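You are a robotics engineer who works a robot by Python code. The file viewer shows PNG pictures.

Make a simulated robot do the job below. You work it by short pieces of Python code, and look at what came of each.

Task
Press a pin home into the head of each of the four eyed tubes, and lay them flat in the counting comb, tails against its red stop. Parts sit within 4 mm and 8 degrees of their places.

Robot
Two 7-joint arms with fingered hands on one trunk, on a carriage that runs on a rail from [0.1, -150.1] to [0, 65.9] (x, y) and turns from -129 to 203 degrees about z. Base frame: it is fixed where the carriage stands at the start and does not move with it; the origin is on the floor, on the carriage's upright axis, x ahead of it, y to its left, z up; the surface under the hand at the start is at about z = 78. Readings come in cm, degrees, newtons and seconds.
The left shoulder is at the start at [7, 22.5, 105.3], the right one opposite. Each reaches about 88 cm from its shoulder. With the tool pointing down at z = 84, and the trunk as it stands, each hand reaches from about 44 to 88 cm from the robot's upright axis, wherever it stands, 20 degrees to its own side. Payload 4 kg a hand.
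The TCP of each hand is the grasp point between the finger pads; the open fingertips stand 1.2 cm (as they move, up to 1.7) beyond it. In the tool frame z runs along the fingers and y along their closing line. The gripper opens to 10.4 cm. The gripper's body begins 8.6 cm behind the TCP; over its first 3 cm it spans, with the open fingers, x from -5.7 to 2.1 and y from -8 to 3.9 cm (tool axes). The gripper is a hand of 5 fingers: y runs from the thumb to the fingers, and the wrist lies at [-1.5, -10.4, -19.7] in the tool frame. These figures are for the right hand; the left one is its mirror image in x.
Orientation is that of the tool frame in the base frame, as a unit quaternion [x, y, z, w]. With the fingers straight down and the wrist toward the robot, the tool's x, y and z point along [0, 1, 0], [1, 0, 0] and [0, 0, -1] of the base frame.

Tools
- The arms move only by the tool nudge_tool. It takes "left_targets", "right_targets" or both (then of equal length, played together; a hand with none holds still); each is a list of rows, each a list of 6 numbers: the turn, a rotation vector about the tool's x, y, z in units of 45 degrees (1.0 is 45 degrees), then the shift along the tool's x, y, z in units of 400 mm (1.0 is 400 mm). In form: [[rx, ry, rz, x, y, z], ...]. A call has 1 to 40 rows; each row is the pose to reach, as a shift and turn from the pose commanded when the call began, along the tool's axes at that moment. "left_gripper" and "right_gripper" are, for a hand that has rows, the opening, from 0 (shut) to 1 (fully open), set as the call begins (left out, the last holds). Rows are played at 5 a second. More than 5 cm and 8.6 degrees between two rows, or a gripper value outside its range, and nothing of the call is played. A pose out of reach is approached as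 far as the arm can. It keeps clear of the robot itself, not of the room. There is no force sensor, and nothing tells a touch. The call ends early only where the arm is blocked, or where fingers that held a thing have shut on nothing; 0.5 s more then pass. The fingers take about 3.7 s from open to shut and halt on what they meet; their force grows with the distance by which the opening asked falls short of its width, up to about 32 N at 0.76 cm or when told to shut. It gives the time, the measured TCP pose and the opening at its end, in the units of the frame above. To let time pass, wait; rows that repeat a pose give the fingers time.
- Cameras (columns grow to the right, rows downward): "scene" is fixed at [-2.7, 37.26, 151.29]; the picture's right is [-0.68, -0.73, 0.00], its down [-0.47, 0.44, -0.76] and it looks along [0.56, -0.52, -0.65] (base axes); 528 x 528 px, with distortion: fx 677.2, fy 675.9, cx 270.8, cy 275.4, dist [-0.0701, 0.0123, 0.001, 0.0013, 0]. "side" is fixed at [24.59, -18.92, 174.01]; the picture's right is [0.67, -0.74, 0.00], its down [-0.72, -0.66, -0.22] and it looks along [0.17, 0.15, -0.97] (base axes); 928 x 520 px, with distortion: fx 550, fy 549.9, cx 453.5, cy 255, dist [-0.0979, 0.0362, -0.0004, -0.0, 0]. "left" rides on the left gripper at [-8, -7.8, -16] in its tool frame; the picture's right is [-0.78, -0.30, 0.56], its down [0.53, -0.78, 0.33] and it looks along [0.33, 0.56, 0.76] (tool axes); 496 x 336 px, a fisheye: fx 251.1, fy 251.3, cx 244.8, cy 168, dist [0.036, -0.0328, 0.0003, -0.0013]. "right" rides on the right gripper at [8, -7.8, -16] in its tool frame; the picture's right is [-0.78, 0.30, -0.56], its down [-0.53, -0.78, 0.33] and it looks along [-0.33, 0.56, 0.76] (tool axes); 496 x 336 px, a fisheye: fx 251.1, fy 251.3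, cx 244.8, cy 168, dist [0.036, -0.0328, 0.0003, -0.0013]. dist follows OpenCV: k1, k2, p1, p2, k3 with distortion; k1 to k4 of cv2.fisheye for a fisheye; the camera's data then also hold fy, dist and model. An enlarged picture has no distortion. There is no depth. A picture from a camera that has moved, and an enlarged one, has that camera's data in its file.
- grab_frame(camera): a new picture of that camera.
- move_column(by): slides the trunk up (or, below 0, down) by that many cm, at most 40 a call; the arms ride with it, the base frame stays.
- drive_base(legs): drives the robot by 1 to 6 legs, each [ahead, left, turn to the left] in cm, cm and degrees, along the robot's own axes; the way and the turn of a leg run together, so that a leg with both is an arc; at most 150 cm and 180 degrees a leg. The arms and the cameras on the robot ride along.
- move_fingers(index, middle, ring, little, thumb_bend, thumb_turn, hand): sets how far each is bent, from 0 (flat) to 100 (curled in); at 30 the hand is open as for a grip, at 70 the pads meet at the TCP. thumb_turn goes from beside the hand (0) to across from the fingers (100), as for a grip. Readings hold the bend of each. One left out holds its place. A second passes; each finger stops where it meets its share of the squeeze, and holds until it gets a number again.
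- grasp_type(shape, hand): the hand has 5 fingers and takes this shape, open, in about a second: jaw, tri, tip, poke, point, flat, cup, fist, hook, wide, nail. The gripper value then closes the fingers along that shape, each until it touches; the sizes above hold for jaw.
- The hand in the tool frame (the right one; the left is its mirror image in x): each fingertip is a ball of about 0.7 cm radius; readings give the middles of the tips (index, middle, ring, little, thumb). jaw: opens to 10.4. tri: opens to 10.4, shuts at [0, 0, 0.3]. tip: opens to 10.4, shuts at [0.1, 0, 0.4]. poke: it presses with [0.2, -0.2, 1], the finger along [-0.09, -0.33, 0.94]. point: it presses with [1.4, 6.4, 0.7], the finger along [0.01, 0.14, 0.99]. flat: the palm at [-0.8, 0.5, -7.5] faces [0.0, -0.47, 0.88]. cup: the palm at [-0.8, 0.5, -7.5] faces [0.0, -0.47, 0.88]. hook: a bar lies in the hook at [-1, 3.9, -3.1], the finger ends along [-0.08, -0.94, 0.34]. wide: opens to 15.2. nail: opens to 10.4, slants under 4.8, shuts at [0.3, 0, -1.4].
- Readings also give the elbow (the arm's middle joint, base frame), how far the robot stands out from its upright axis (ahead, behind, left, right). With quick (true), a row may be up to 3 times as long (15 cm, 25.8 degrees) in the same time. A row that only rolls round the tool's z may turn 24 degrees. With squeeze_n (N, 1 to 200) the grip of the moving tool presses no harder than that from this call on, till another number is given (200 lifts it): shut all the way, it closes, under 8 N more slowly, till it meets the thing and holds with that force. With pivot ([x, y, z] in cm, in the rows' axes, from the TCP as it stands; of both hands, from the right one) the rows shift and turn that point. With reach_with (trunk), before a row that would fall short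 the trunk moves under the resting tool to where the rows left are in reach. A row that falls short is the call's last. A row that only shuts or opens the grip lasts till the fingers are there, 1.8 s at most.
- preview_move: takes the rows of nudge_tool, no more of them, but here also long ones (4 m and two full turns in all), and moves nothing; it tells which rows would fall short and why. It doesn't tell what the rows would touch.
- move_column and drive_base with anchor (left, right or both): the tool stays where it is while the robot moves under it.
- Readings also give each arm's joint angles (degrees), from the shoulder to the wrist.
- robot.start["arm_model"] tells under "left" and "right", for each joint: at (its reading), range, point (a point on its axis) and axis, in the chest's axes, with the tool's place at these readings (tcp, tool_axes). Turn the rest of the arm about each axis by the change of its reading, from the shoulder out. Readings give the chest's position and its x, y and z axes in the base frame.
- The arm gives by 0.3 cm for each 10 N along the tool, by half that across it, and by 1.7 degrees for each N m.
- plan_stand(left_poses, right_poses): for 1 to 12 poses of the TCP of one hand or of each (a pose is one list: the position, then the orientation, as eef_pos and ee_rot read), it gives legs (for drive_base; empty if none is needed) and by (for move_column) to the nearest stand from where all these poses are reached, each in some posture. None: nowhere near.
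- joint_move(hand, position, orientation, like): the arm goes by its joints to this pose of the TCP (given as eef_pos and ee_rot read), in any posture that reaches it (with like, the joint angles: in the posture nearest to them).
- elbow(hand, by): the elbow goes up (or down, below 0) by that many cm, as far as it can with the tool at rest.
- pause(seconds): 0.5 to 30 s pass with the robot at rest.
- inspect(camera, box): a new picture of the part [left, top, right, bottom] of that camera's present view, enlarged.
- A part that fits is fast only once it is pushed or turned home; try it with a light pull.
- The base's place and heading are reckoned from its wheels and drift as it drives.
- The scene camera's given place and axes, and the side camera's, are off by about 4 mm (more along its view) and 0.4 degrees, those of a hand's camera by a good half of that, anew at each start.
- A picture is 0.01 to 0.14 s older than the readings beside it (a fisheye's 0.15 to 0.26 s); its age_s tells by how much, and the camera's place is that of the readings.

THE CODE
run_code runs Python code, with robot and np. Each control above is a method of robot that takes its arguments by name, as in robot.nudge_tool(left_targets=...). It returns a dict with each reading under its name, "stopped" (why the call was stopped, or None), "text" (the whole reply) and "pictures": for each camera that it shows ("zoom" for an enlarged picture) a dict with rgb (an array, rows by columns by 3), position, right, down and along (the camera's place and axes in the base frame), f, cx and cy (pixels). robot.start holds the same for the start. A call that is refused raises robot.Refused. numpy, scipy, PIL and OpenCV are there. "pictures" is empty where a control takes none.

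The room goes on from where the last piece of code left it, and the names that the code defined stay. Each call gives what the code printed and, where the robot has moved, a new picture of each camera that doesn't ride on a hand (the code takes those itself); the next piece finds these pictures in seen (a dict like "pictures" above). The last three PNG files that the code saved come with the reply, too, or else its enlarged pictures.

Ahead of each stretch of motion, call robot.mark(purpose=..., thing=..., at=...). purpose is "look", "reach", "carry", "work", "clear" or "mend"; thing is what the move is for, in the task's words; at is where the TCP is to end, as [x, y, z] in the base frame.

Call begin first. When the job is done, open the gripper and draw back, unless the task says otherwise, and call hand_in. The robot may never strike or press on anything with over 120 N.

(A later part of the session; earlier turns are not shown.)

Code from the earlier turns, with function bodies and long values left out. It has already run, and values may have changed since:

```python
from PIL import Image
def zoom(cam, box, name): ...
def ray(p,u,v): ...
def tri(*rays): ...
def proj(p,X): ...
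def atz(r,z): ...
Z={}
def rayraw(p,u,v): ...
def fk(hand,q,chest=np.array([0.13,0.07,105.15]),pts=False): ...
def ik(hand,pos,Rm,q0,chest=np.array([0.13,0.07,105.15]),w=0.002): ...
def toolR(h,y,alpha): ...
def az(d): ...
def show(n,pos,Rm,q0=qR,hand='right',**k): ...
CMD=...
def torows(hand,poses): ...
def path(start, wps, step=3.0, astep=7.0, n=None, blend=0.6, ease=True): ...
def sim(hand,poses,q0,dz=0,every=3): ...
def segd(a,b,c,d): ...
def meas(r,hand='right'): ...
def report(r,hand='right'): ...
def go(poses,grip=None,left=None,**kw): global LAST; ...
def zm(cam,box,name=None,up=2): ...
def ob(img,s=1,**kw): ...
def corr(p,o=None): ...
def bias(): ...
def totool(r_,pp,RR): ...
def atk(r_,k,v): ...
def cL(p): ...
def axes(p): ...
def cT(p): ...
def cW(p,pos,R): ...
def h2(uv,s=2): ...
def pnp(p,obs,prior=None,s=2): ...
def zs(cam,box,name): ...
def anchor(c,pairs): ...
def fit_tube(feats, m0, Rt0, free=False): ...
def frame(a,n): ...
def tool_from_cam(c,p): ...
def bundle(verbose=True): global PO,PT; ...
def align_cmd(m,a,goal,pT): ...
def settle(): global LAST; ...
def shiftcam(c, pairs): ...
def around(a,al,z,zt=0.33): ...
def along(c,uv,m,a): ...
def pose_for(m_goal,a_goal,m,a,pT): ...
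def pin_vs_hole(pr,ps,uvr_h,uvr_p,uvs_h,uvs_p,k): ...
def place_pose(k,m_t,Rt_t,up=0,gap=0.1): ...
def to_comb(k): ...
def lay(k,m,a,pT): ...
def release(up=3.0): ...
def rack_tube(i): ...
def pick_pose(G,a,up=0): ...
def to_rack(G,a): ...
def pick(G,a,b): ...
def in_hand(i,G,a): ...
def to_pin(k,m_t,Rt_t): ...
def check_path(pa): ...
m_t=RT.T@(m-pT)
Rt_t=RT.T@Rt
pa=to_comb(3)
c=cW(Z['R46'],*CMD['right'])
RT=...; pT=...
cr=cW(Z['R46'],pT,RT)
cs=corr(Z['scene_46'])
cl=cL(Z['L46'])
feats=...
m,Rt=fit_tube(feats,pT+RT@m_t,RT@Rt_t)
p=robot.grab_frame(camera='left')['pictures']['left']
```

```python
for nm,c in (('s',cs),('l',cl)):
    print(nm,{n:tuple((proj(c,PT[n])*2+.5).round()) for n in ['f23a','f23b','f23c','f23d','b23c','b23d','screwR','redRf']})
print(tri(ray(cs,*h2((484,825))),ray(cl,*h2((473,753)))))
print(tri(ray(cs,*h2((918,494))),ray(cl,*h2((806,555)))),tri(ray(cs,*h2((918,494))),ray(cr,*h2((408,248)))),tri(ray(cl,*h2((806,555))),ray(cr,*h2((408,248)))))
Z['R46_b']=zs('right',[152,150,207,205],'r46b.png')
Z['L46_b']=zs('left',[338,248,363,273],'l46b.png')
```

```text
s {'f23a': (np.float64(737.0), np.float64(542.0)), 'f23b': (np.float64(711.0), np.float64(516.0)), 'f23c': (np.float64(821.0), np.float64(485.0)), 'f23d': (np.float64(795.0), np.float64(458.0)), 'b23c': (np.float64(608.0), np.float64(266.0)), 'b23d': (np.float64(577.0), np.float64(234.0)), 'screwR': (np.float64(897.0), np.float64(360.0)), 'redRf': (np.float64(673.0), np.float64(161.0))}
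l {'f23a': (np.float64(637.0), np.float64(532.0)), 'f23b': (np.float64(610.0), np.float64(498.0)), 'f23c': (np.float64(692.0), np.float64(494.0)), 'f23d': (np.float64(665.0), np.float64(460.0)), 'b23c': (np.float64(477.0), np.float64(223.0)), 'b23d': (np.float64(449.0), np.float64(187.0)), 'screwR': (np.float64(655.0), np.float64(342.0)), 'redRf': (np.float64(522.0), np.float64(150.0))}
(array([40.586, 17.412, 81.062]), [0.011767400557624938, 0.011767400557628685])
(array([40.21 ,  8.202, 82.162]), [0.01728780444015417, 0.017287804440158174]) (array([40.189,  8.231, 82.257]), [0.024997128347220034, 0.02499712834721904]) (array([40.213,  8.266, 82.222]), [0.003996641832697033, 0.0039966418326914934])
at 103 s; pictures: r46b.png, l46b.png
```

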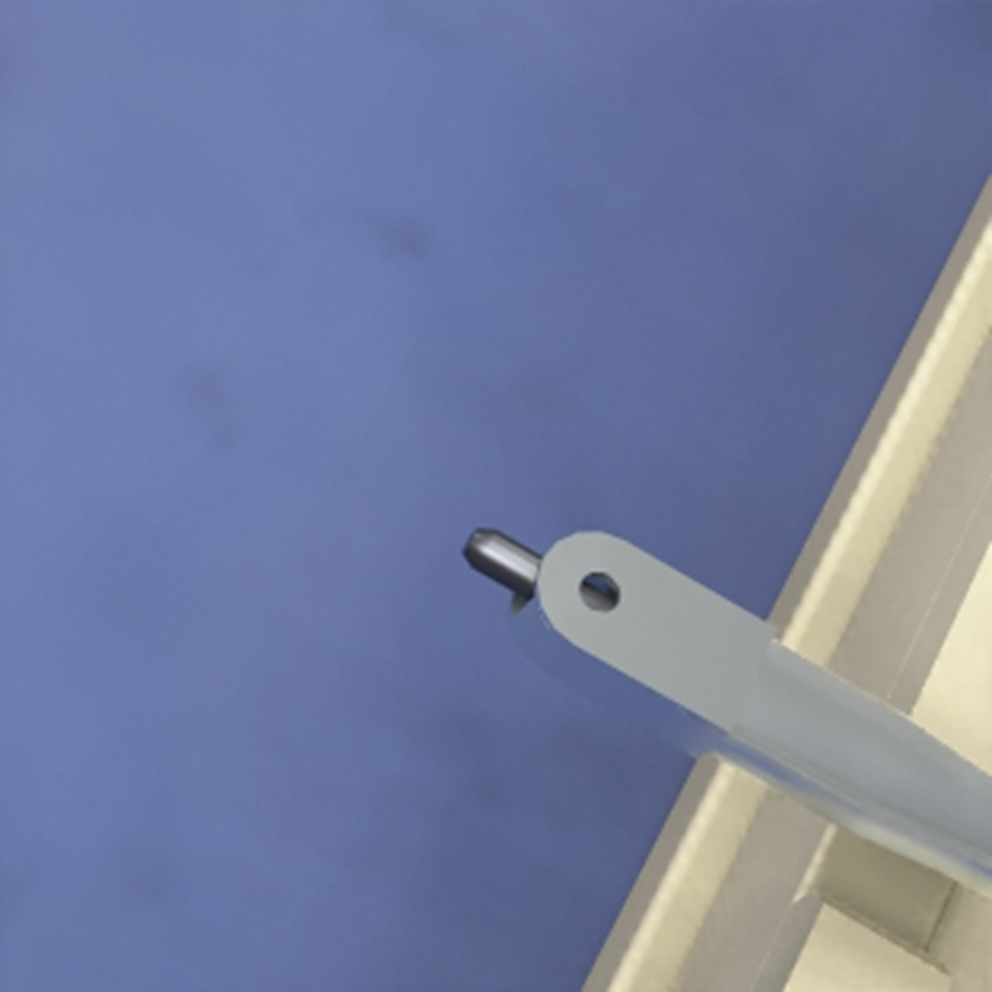

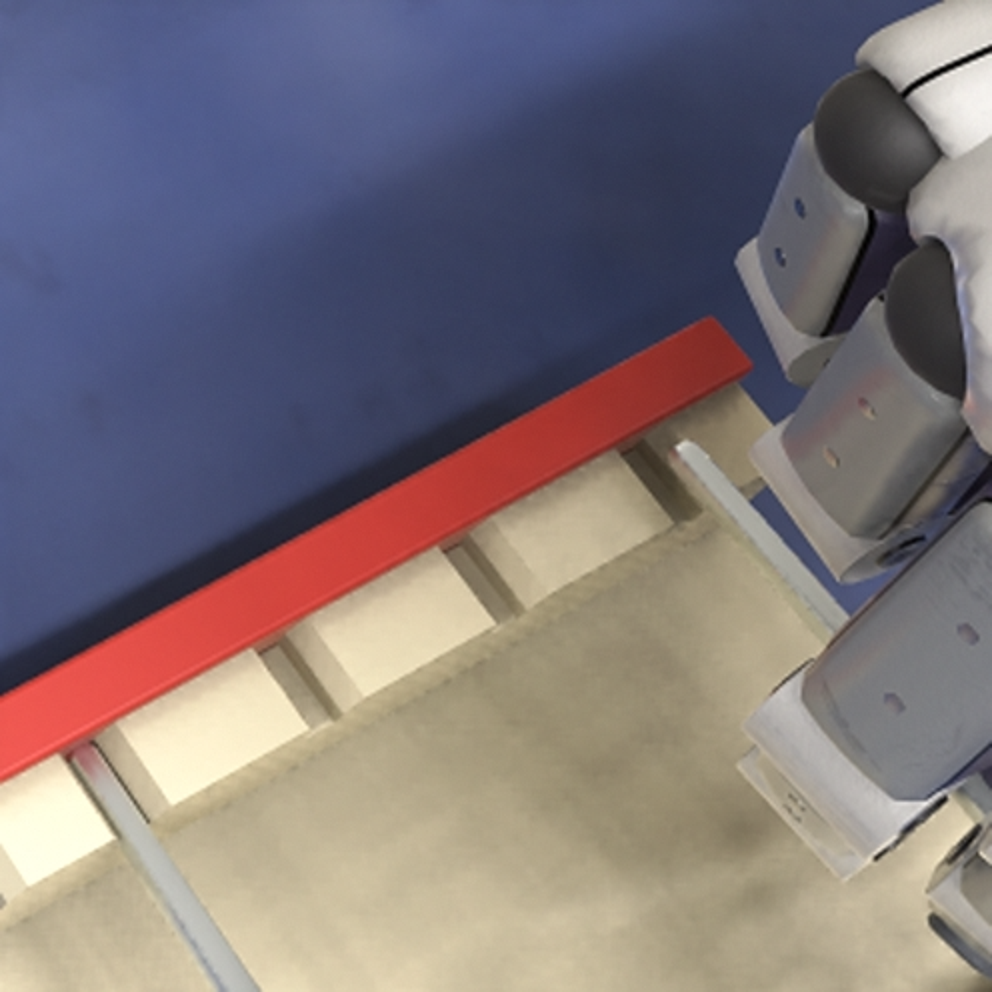

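```python
lay(3,m+[0.01,0,-0.03],Rt[:,0],pT)
Z['scene_47']=zs('scene',[75,370,225,505],'s47.png')
Z['R47']=zs('right',[120,130,310,320],'r47.png')
Z['L47']=zs('left',[305,240,395,325],'l47.png')
```

```text
right t 104.2 stopped None pos [45.21  8.35 81.19] err [ 0.028 -0.023  0.045] rot err [ 0.045 -0.093 -0.137] w 0.01
  q [45.9, 16.2, -59.9, 96.4, 67.6, -69.6, -27.5] elbow [31.45, -30.55, 92.93] chest [-0.05, -0.03, 115.22] tips [[0.9, 0.76, 0.43], [-0.79, 0.71, 0.47], [-0.07, -0.78, 0.29]] [69.0, 69.0, 100.0, 100.0, 70.0, 100.0]
right t 104.7 stopped None pos [45.22  8.35 81.19] err [ 0.038 -0.023  0.045] rot err [ 0.045 -0.093 -0.137] w 0.01
  q [45.9, 16.2, -59.9, 96.4, 67.6, -69.6, -27.5] elbow [31.45, -30.55, 92.93] chest [-0.04, -0.03, 115.22] tips [[0.9, 0.76, 0.43], [-0.79, 0.71, 0.47], [-0.07, -0.78, 0.29]] [69.0, 69.0, 100.0, 100.0, 70.0, 100.0]
at 105 s; pictures: scene, side, s47.png, r47.png, l47.png
```

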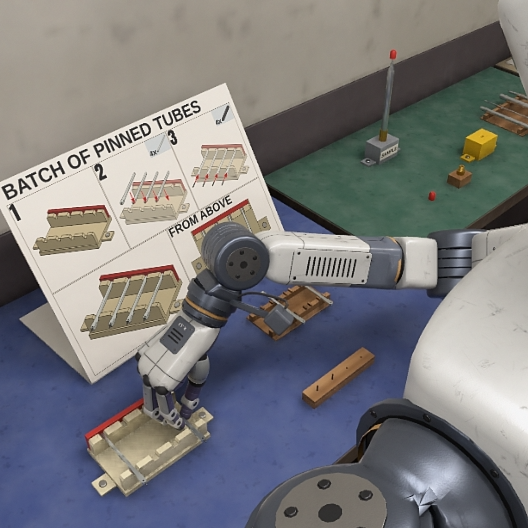

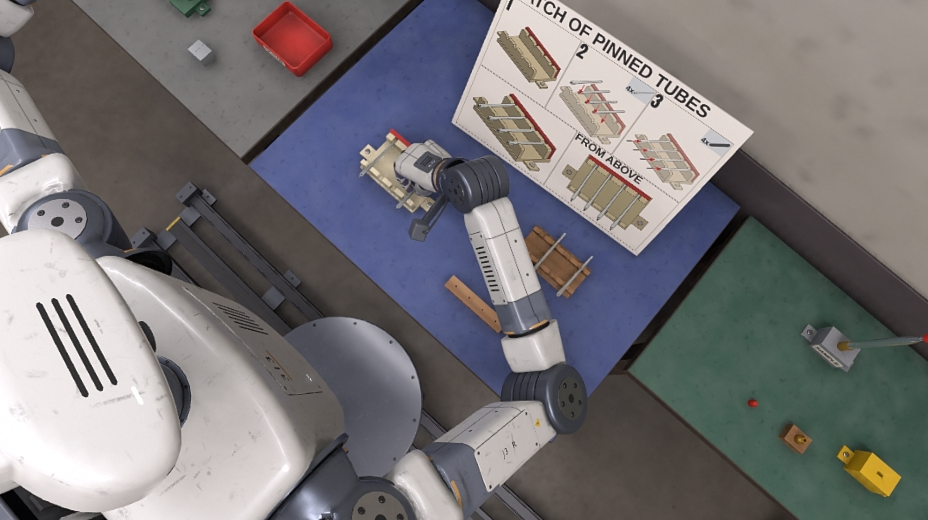

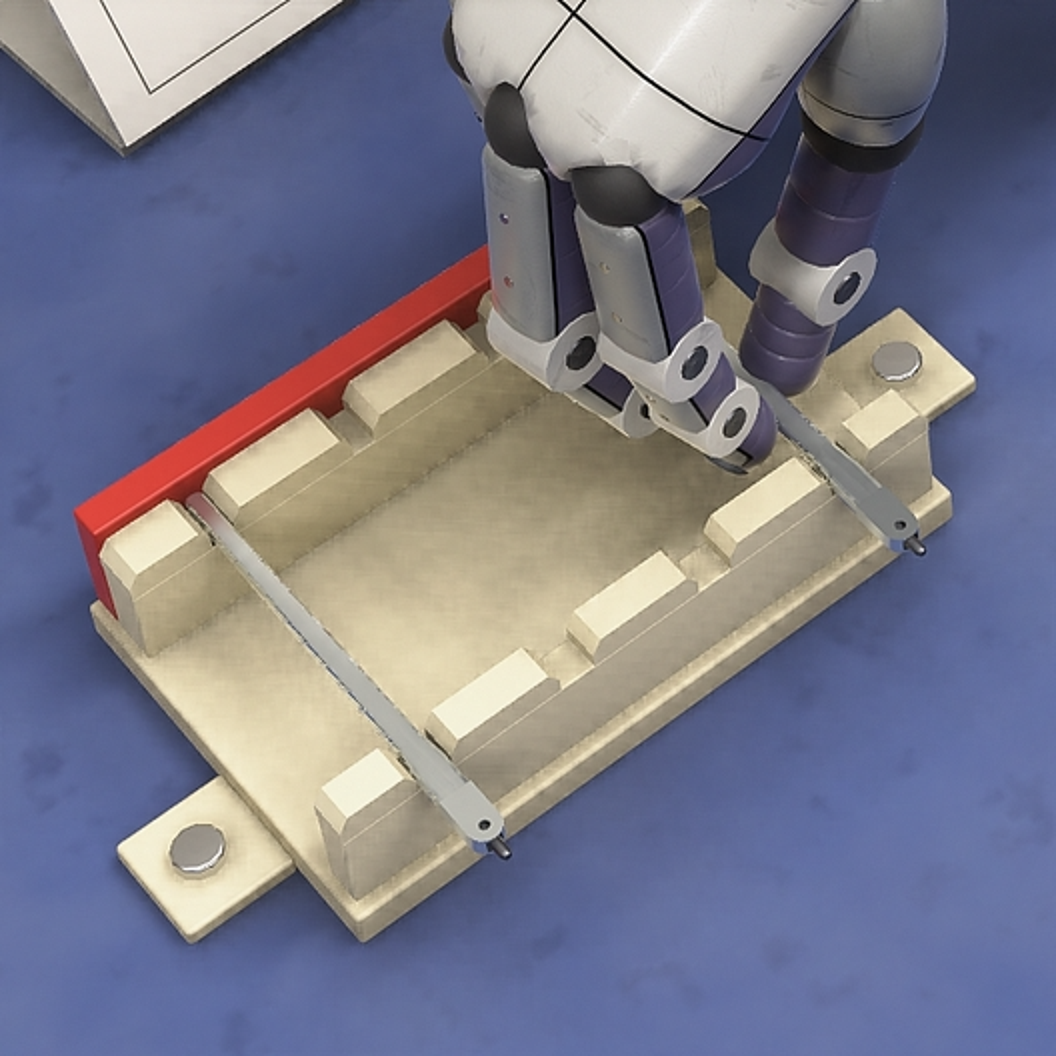

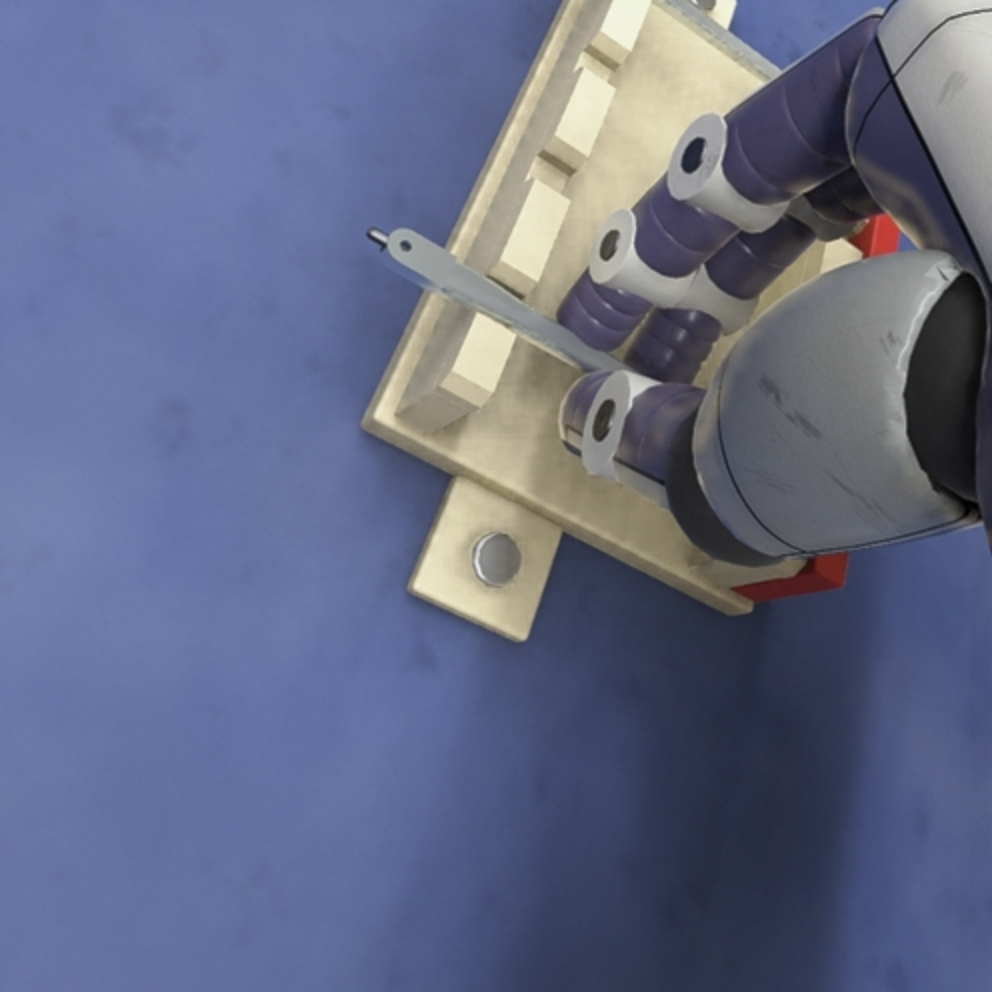

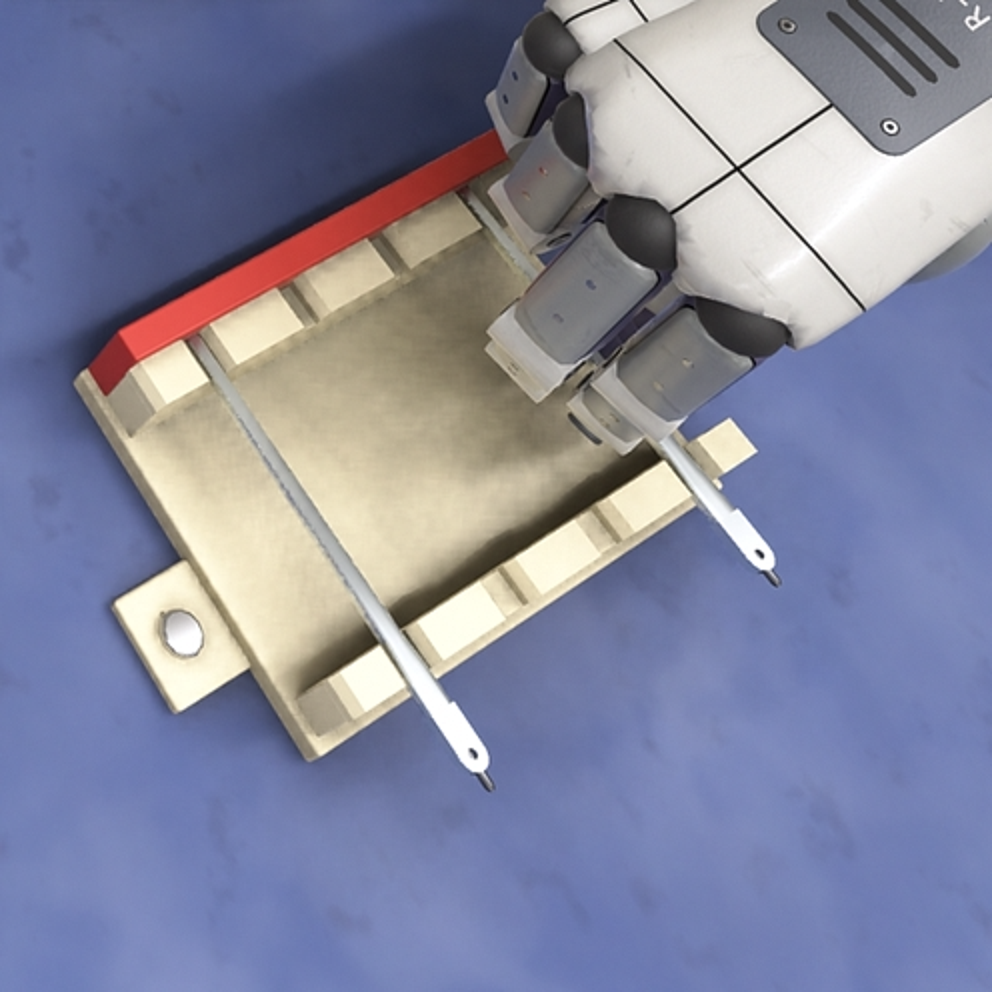

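```python
cs=corr(Z['scene_47']);cl=cL(Z['L47'])
print(tri(ray(cs,*h2((901,525))),ray(cl,*h2((759,554)))))
pT,RT=pnp(Z['R47'],dict(f12a=(584,68),f12b=(616,89),f12c=(553,136),f12d=(586,158),f23a=(535,179),f23b=(570,199),screwR=(497,559),tabR1=(525,641),tabR2=(410,590)))
cr=cW(Z['R47'],pT,RT);print(tri(ray(cs,*h2((901,525))),ray(cr,*h2((405,246)))))
Z['L47_b']=zs('left',[338,248,363,273],'l47b.png')
```

```text
(array([40.594,  8.372, 81.024]), [0.010108668554870975, 0.010108668554862858])
pnp [0.006 0.044 0.001 0.081 0.059 0.077] res 1.047278759676658
(array([40.569,  8.395, 81.098]), [0.012520597976868594, 0.01252059797687612])
at 105 s; pictures: l47b.png
```

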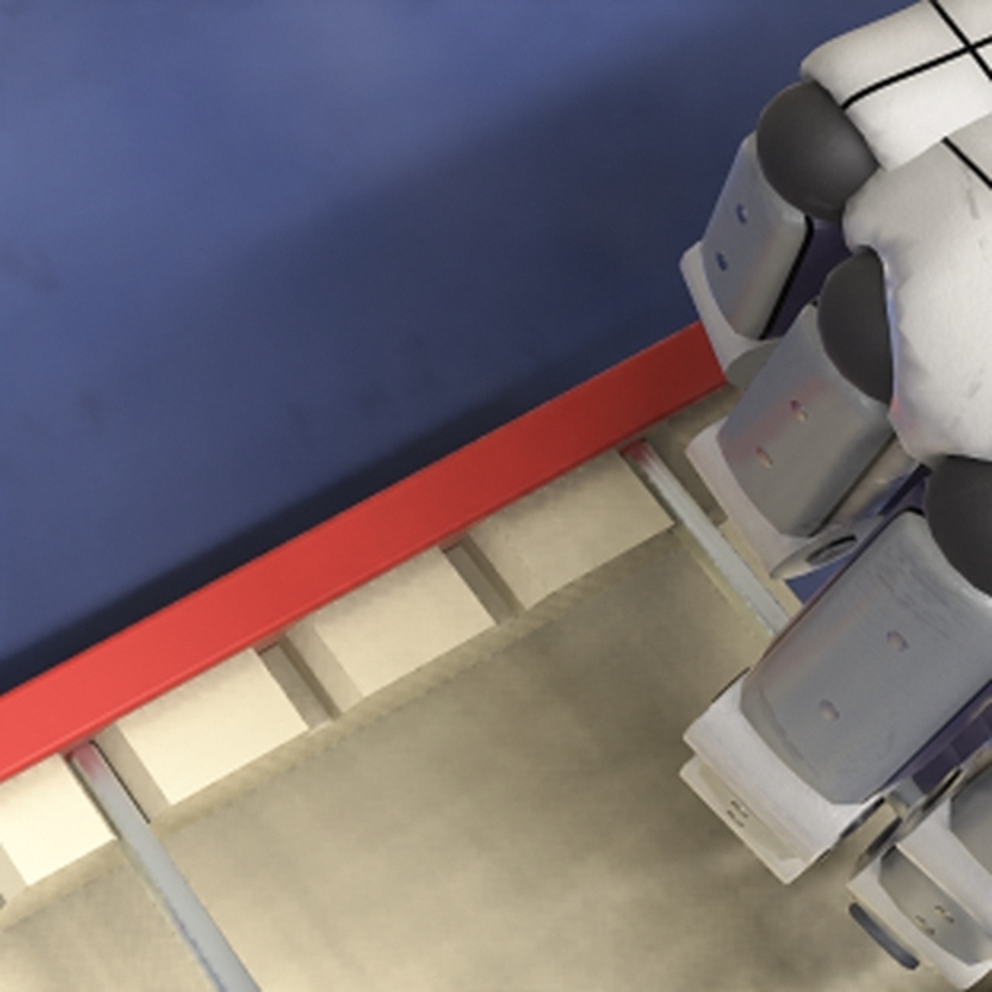

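```python
release()
Z['L48']=zs('left',[305,240,395,325],'l48.png')
G,a=rack_tube(2);pa=to_rack(G,a)
t=robot.preview_move(right_targets=torows('right',pa))['text'];print(len(pa),t.split('\n')[0],G,a)
if 'every row is in reach' in t:
    robot.mark(purpose='reach',thing='eyed tube',at=list(map(float,pick_pose(G,a)[0])))
    go(pa);settle()
    Z['R48']=zs('right',[120,130,320,330],'r48.png')
    Z['scene_48']=zs('scene',[75,370,225,505],'s48.png')
    c=cW(Z['R48'],*CMD['right'])
    print({n:(proj(c,PT[n])*2).round() for n in ['eye2','tail2','eye4','tail4','rb1','rb2','rb3']})
```

```text
right t 107.2 stopped None pos [45.2   8.36 84.06] err [ 0.018 -0.013 -0.085] rot err [ 0.045 -0.093 -0.137] w 1.22
  q [48.3, 16.1, -58.7, 98.6, 68.8, -72.4, -24.8] elbow [32.56, -30.25, 93.97] chest [-0.04, -0.03, 115.22] tips [[0.89, 1.32, 0.33], [-0.86, 1.34, 0.37], [0.0, -1.47, 0.28]] [65.0, 65.0, 95.0, 96.0, 66.0, 100.0]
10 every row is in reach [ 52.1   -16.548  79.657] [1.    0.002 0.   ]
right t 109.6 stopped None pos [ 52.15 -16.45  81.57] err [0.04  0.053 0.11 ] rot err [-0.02  -0.168 -0.045] w 1.22
  q [43.7, 40.5, -44.9, 89.1, 90.8, -78.4, -58.3] elbow [26.63, -43.69, 96.54] chest [-0.04, -0.02, 115.22] tips [[0.89, 1.32, 0.33], [-0.86, 1.34, 0.37], [0.0, -1.47, 0.28]] [65.0, 65.0, 95.0, 96.0, 66.0, 100.0]
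right t 110.1 stopped None pos [ 52.13 -16.44  81.52] err [0.02  0.063 0.06 ] rot err [-0.02  -0.054 -0.042] w 1.22
  q [43.7, 40.4, -44.9, 89.1, 90.7, -78.4, -58.3] elbow [26.63, -43.69, 96.54] chest [-0.04, -0.03, 115.22] tips [[0.89, 1.32, 0.33], [-0.86, 1.34, 0.37], [0.0, -1.47, 0.28]] [65.0, 65.0, 95.0, 96.0, 66.0, 100.0]
{'eye2': array([371., 265.]), 'tail2': array([732., 470.]), 'eye4': array([211., 574.]), 'tail4': array([663., 781.]), 'rb1': array([467., 143.]), 'rb2': array([686., 281.]), 'rb3': array([185., 711.])}
at 110 s; pictures: scene, side, l48.png, r48.png, s48.png
```

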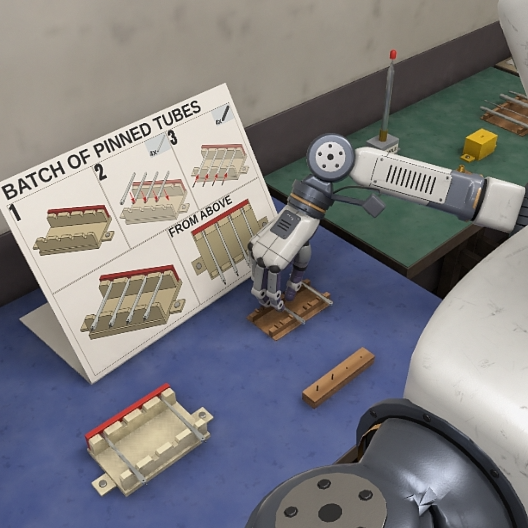

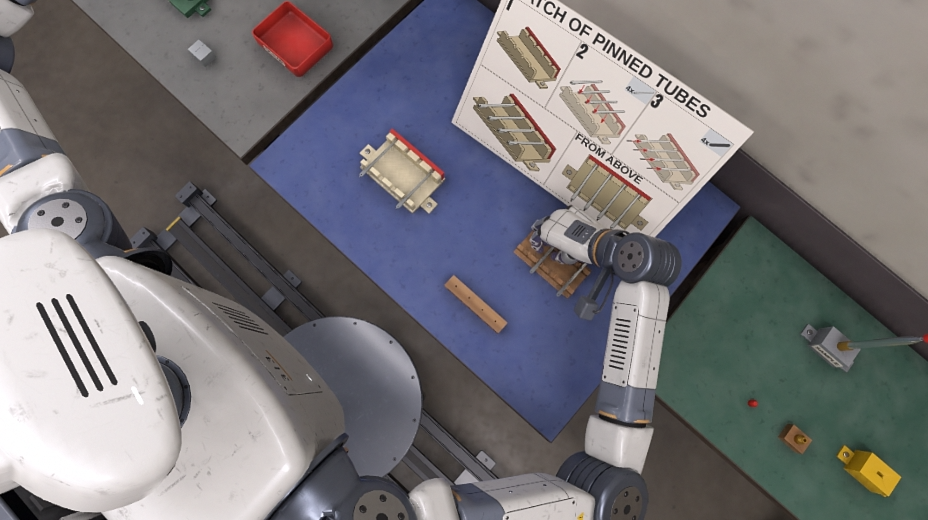

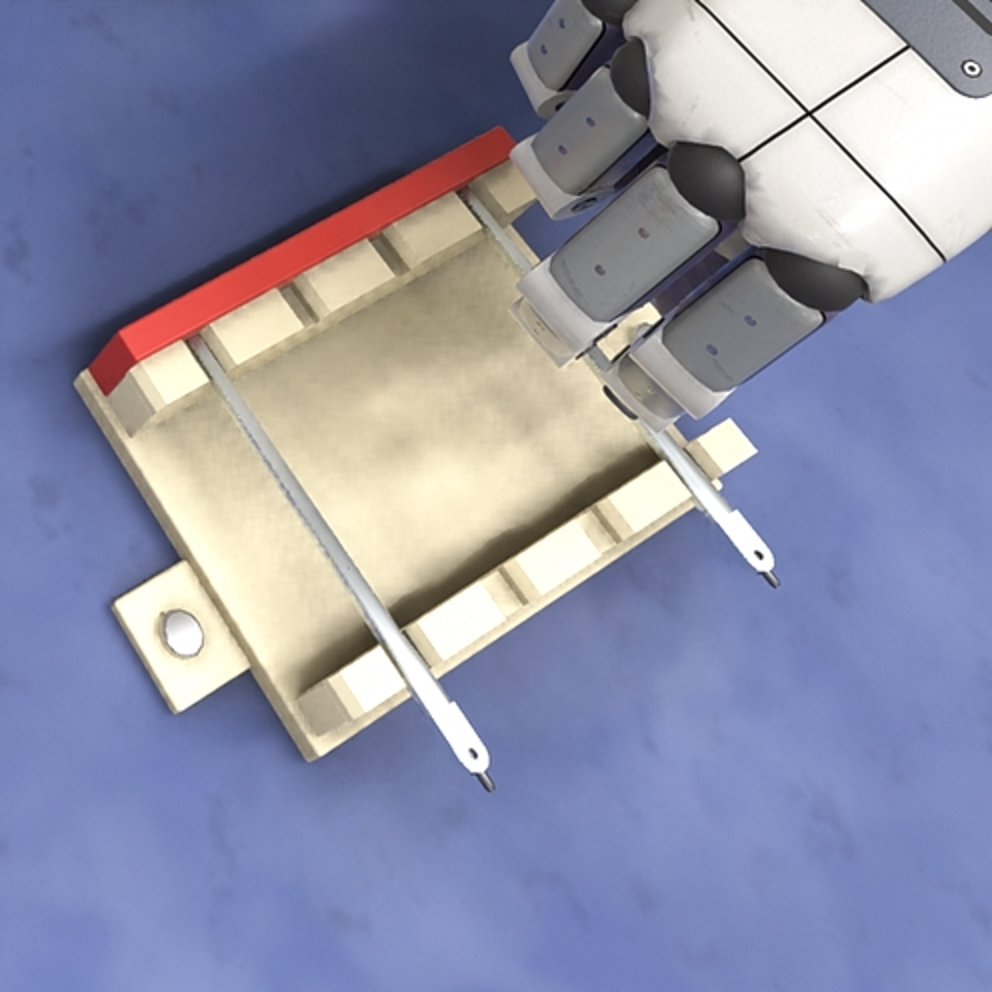

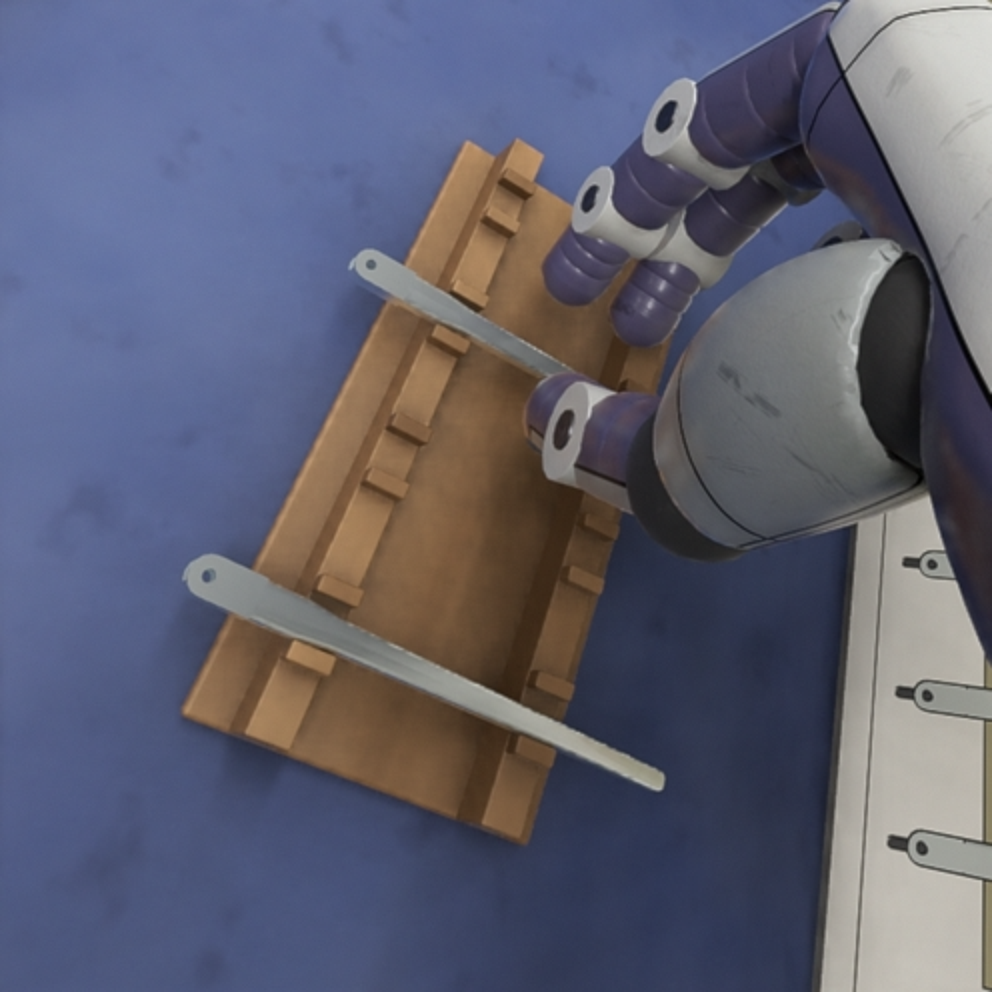

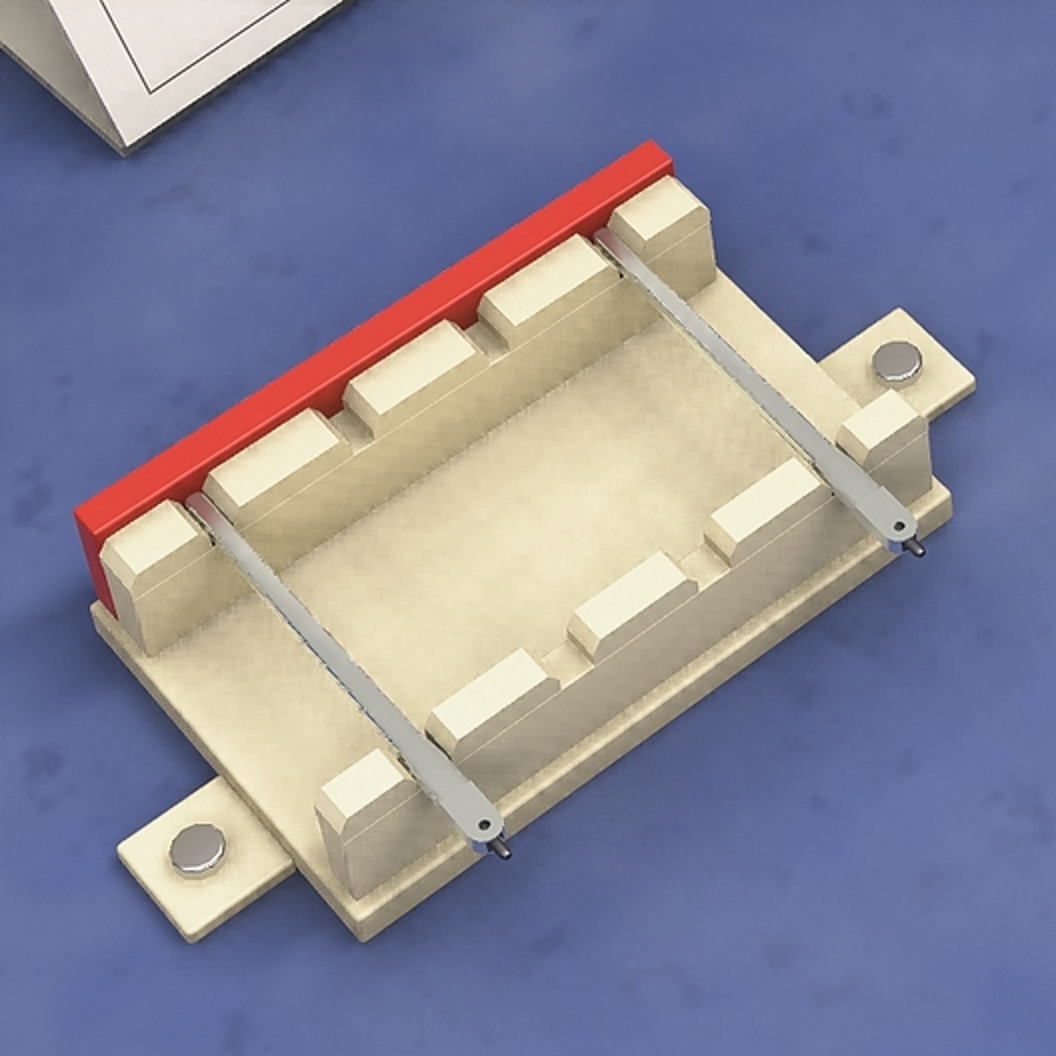

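```python
pT,RT=pnp(Z['R48'],dict(eye2=(371,265),eye4=(208,576),tail4=(663,782),rb1=(467,142),rb3=(183,713)))
b=pT-CMD['right'][0]
if np.abs(b).max()<0.25:
    pick(G,a,b*0.7)
    Z['R49']=zs('right',[120,130,320,330],'r49.png')
    Z['scene_49']=zs('scene',[240,255,340,345],'s49.png')
    m_t,Rt_t=in_hand(2,G,a);m_t=m_t+[0,0.12,0.03];pa=to_pin(2,m_t,Rt_t);check_path(pa)
```

```text
pnp [ 0.036  0.035 -0.055 -0.077 -0.033 -0.   ] res 0.3394328892597116
right t 111.3 stopped None pos [ 52.11 -16.65  79.92] err [ 0.025 -0.122 -0.079] rot err [-0.02  -0.168 -0.045] w 1.22
  q [42.5, 40.1, -45.2, 88.0, 90.1, -77.3, -59.9] elbow [26.27, -43.47, 96.51] chest [-0.04, -0.03, 115.22] tips [[0.89, 1.32, 0.33], [-0.86, 1.34, 0.37], [0.0, -1.47, 0.28]] [65.0, 65.0, 95.0, 96.0, 66.0, 100.0]
right t 113.0 stopped None pos [ 52.1  -16.65  79.92] err [ 0.015 -0.122 -0.079] rot err [-0.02  -0.054 -0.042] w 0.11
  q [42.5, 40.1, -45.2, 88.0, 90.2, -77.3, -59.9] elbow [26.27, -43.47, 96.51] chest [-0.04, -0.03, 115.22] tips [[0.89, 0.82, 0.41], [-0.77, 0.77, 0.44], [0.0, -0.9, 0.28]] [69.0, 70.0, 100.0, 100.0, 69.0, 100.0]
cam [array([ 26.8, -25.9,  91.4]), array([ 25.4, -26. ,  89.5]), array([ 24.1, -26. ,  87.5]), array([ 23.2, -26. ,  85.5]), array([ 22.5, -25.9,  83.4]), array([ 22.5, -25.8,  80.9]), array([ 23.2, -25.7,  77.9]), array([ 23.8, -25.6,  76.2])]
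head [array([ 47.4, -16.5,  80. ]), array([ 47.2, -16.5,  81.7]), array([ 45.4, -16. ,  83.1]), array([ 43.4, -15.2,  83.4]), array([ 41.6, -14.3,  83.8]), array([ 39.8, -13.5,  83.8]), array([ 38. , -12.8,  83.8]), array([ 36.8, -12.1,  83.1]), array([ 37. , -11.5,  81.2])]
17 every row is in reach
at 113 s; pictures: scene, side, r49.png, s49.png
```

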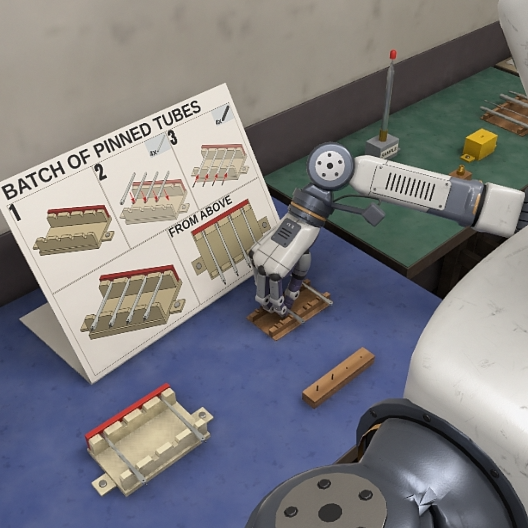

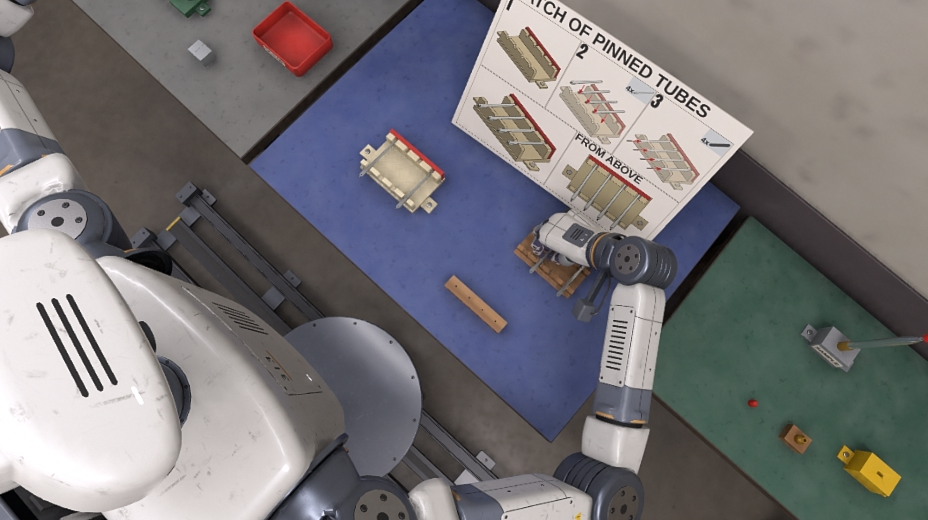

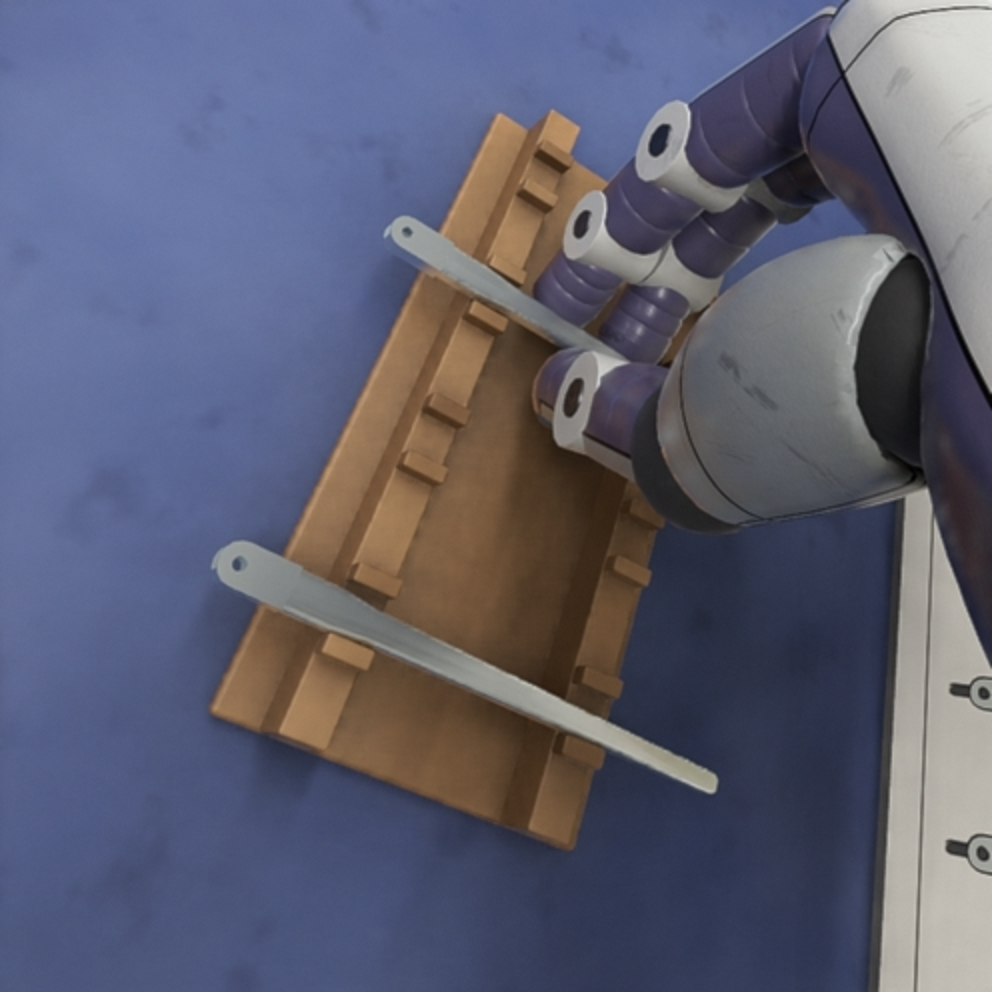

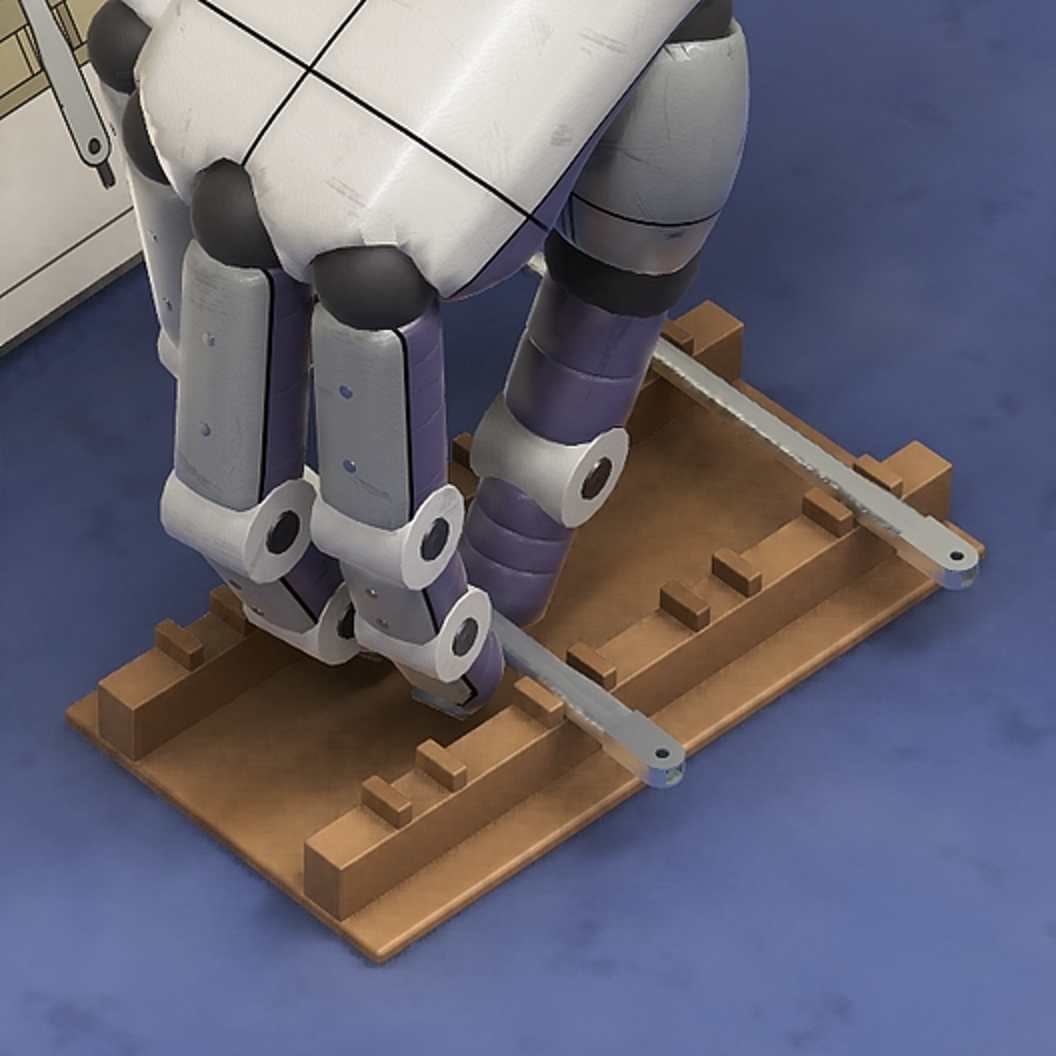

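```python
robot.mark(purpose='carry',thing='eyed tube',at=list(map(float,pa[-1][0])))
go(pa,grip=0,squeeze_n=11);settle()
Z['scene_50']=zs('scene',[290,305,380,395],'s50.png')
Z['R50']=zs('right',[140,100,300,260],'r50.png')
Z['R50_b']=zs('right',[152,150,207,205],'r50b.png')
```

```text
right t 116.9 stopped None pos [ 36.57 -11.67  85.89] err [-0.104  0.04  -0.004] rot err [-0.021 -0.023 -0.063] w 0.07
  q [-6.7, 68.1, -48.6, 129.6, 36.3, 19.2, -91.1] elbow [6.63, -53.49, 100.97] chest [-0.04, -0.03, 115.19] tips [[0.8, 0.88, 0.37], [-0.93, 0.81, 0.42], [-0.03, -0.79, 0.28]] [69.0, 70.0, 100.0, 100.0, 70.0, 100.0]
right t 117.4 stopped None pos [ 36.57 -11.68  85.86] err [-0.104  0.03  -0.034] rot err [-0.052  0.136 -0.064] w 0.07
  q [-6.6, 68.1, -48.8, 129.5, 36.3, 19.2, -90.9] elbow [6.63, -53.49, 100.97] chest [-0.04, -0.03, 115.19] tips [[0.8, 0.88, 0.37], [-0.93, 0.81, 0.42], [-0.03, -0.79, 0.28]] [69.0, 70.0, 100.0, 100.0, 70.0, 100.0]
at 117 s; pictures: scene, side, s50.png, r50.png, r50b.png
```

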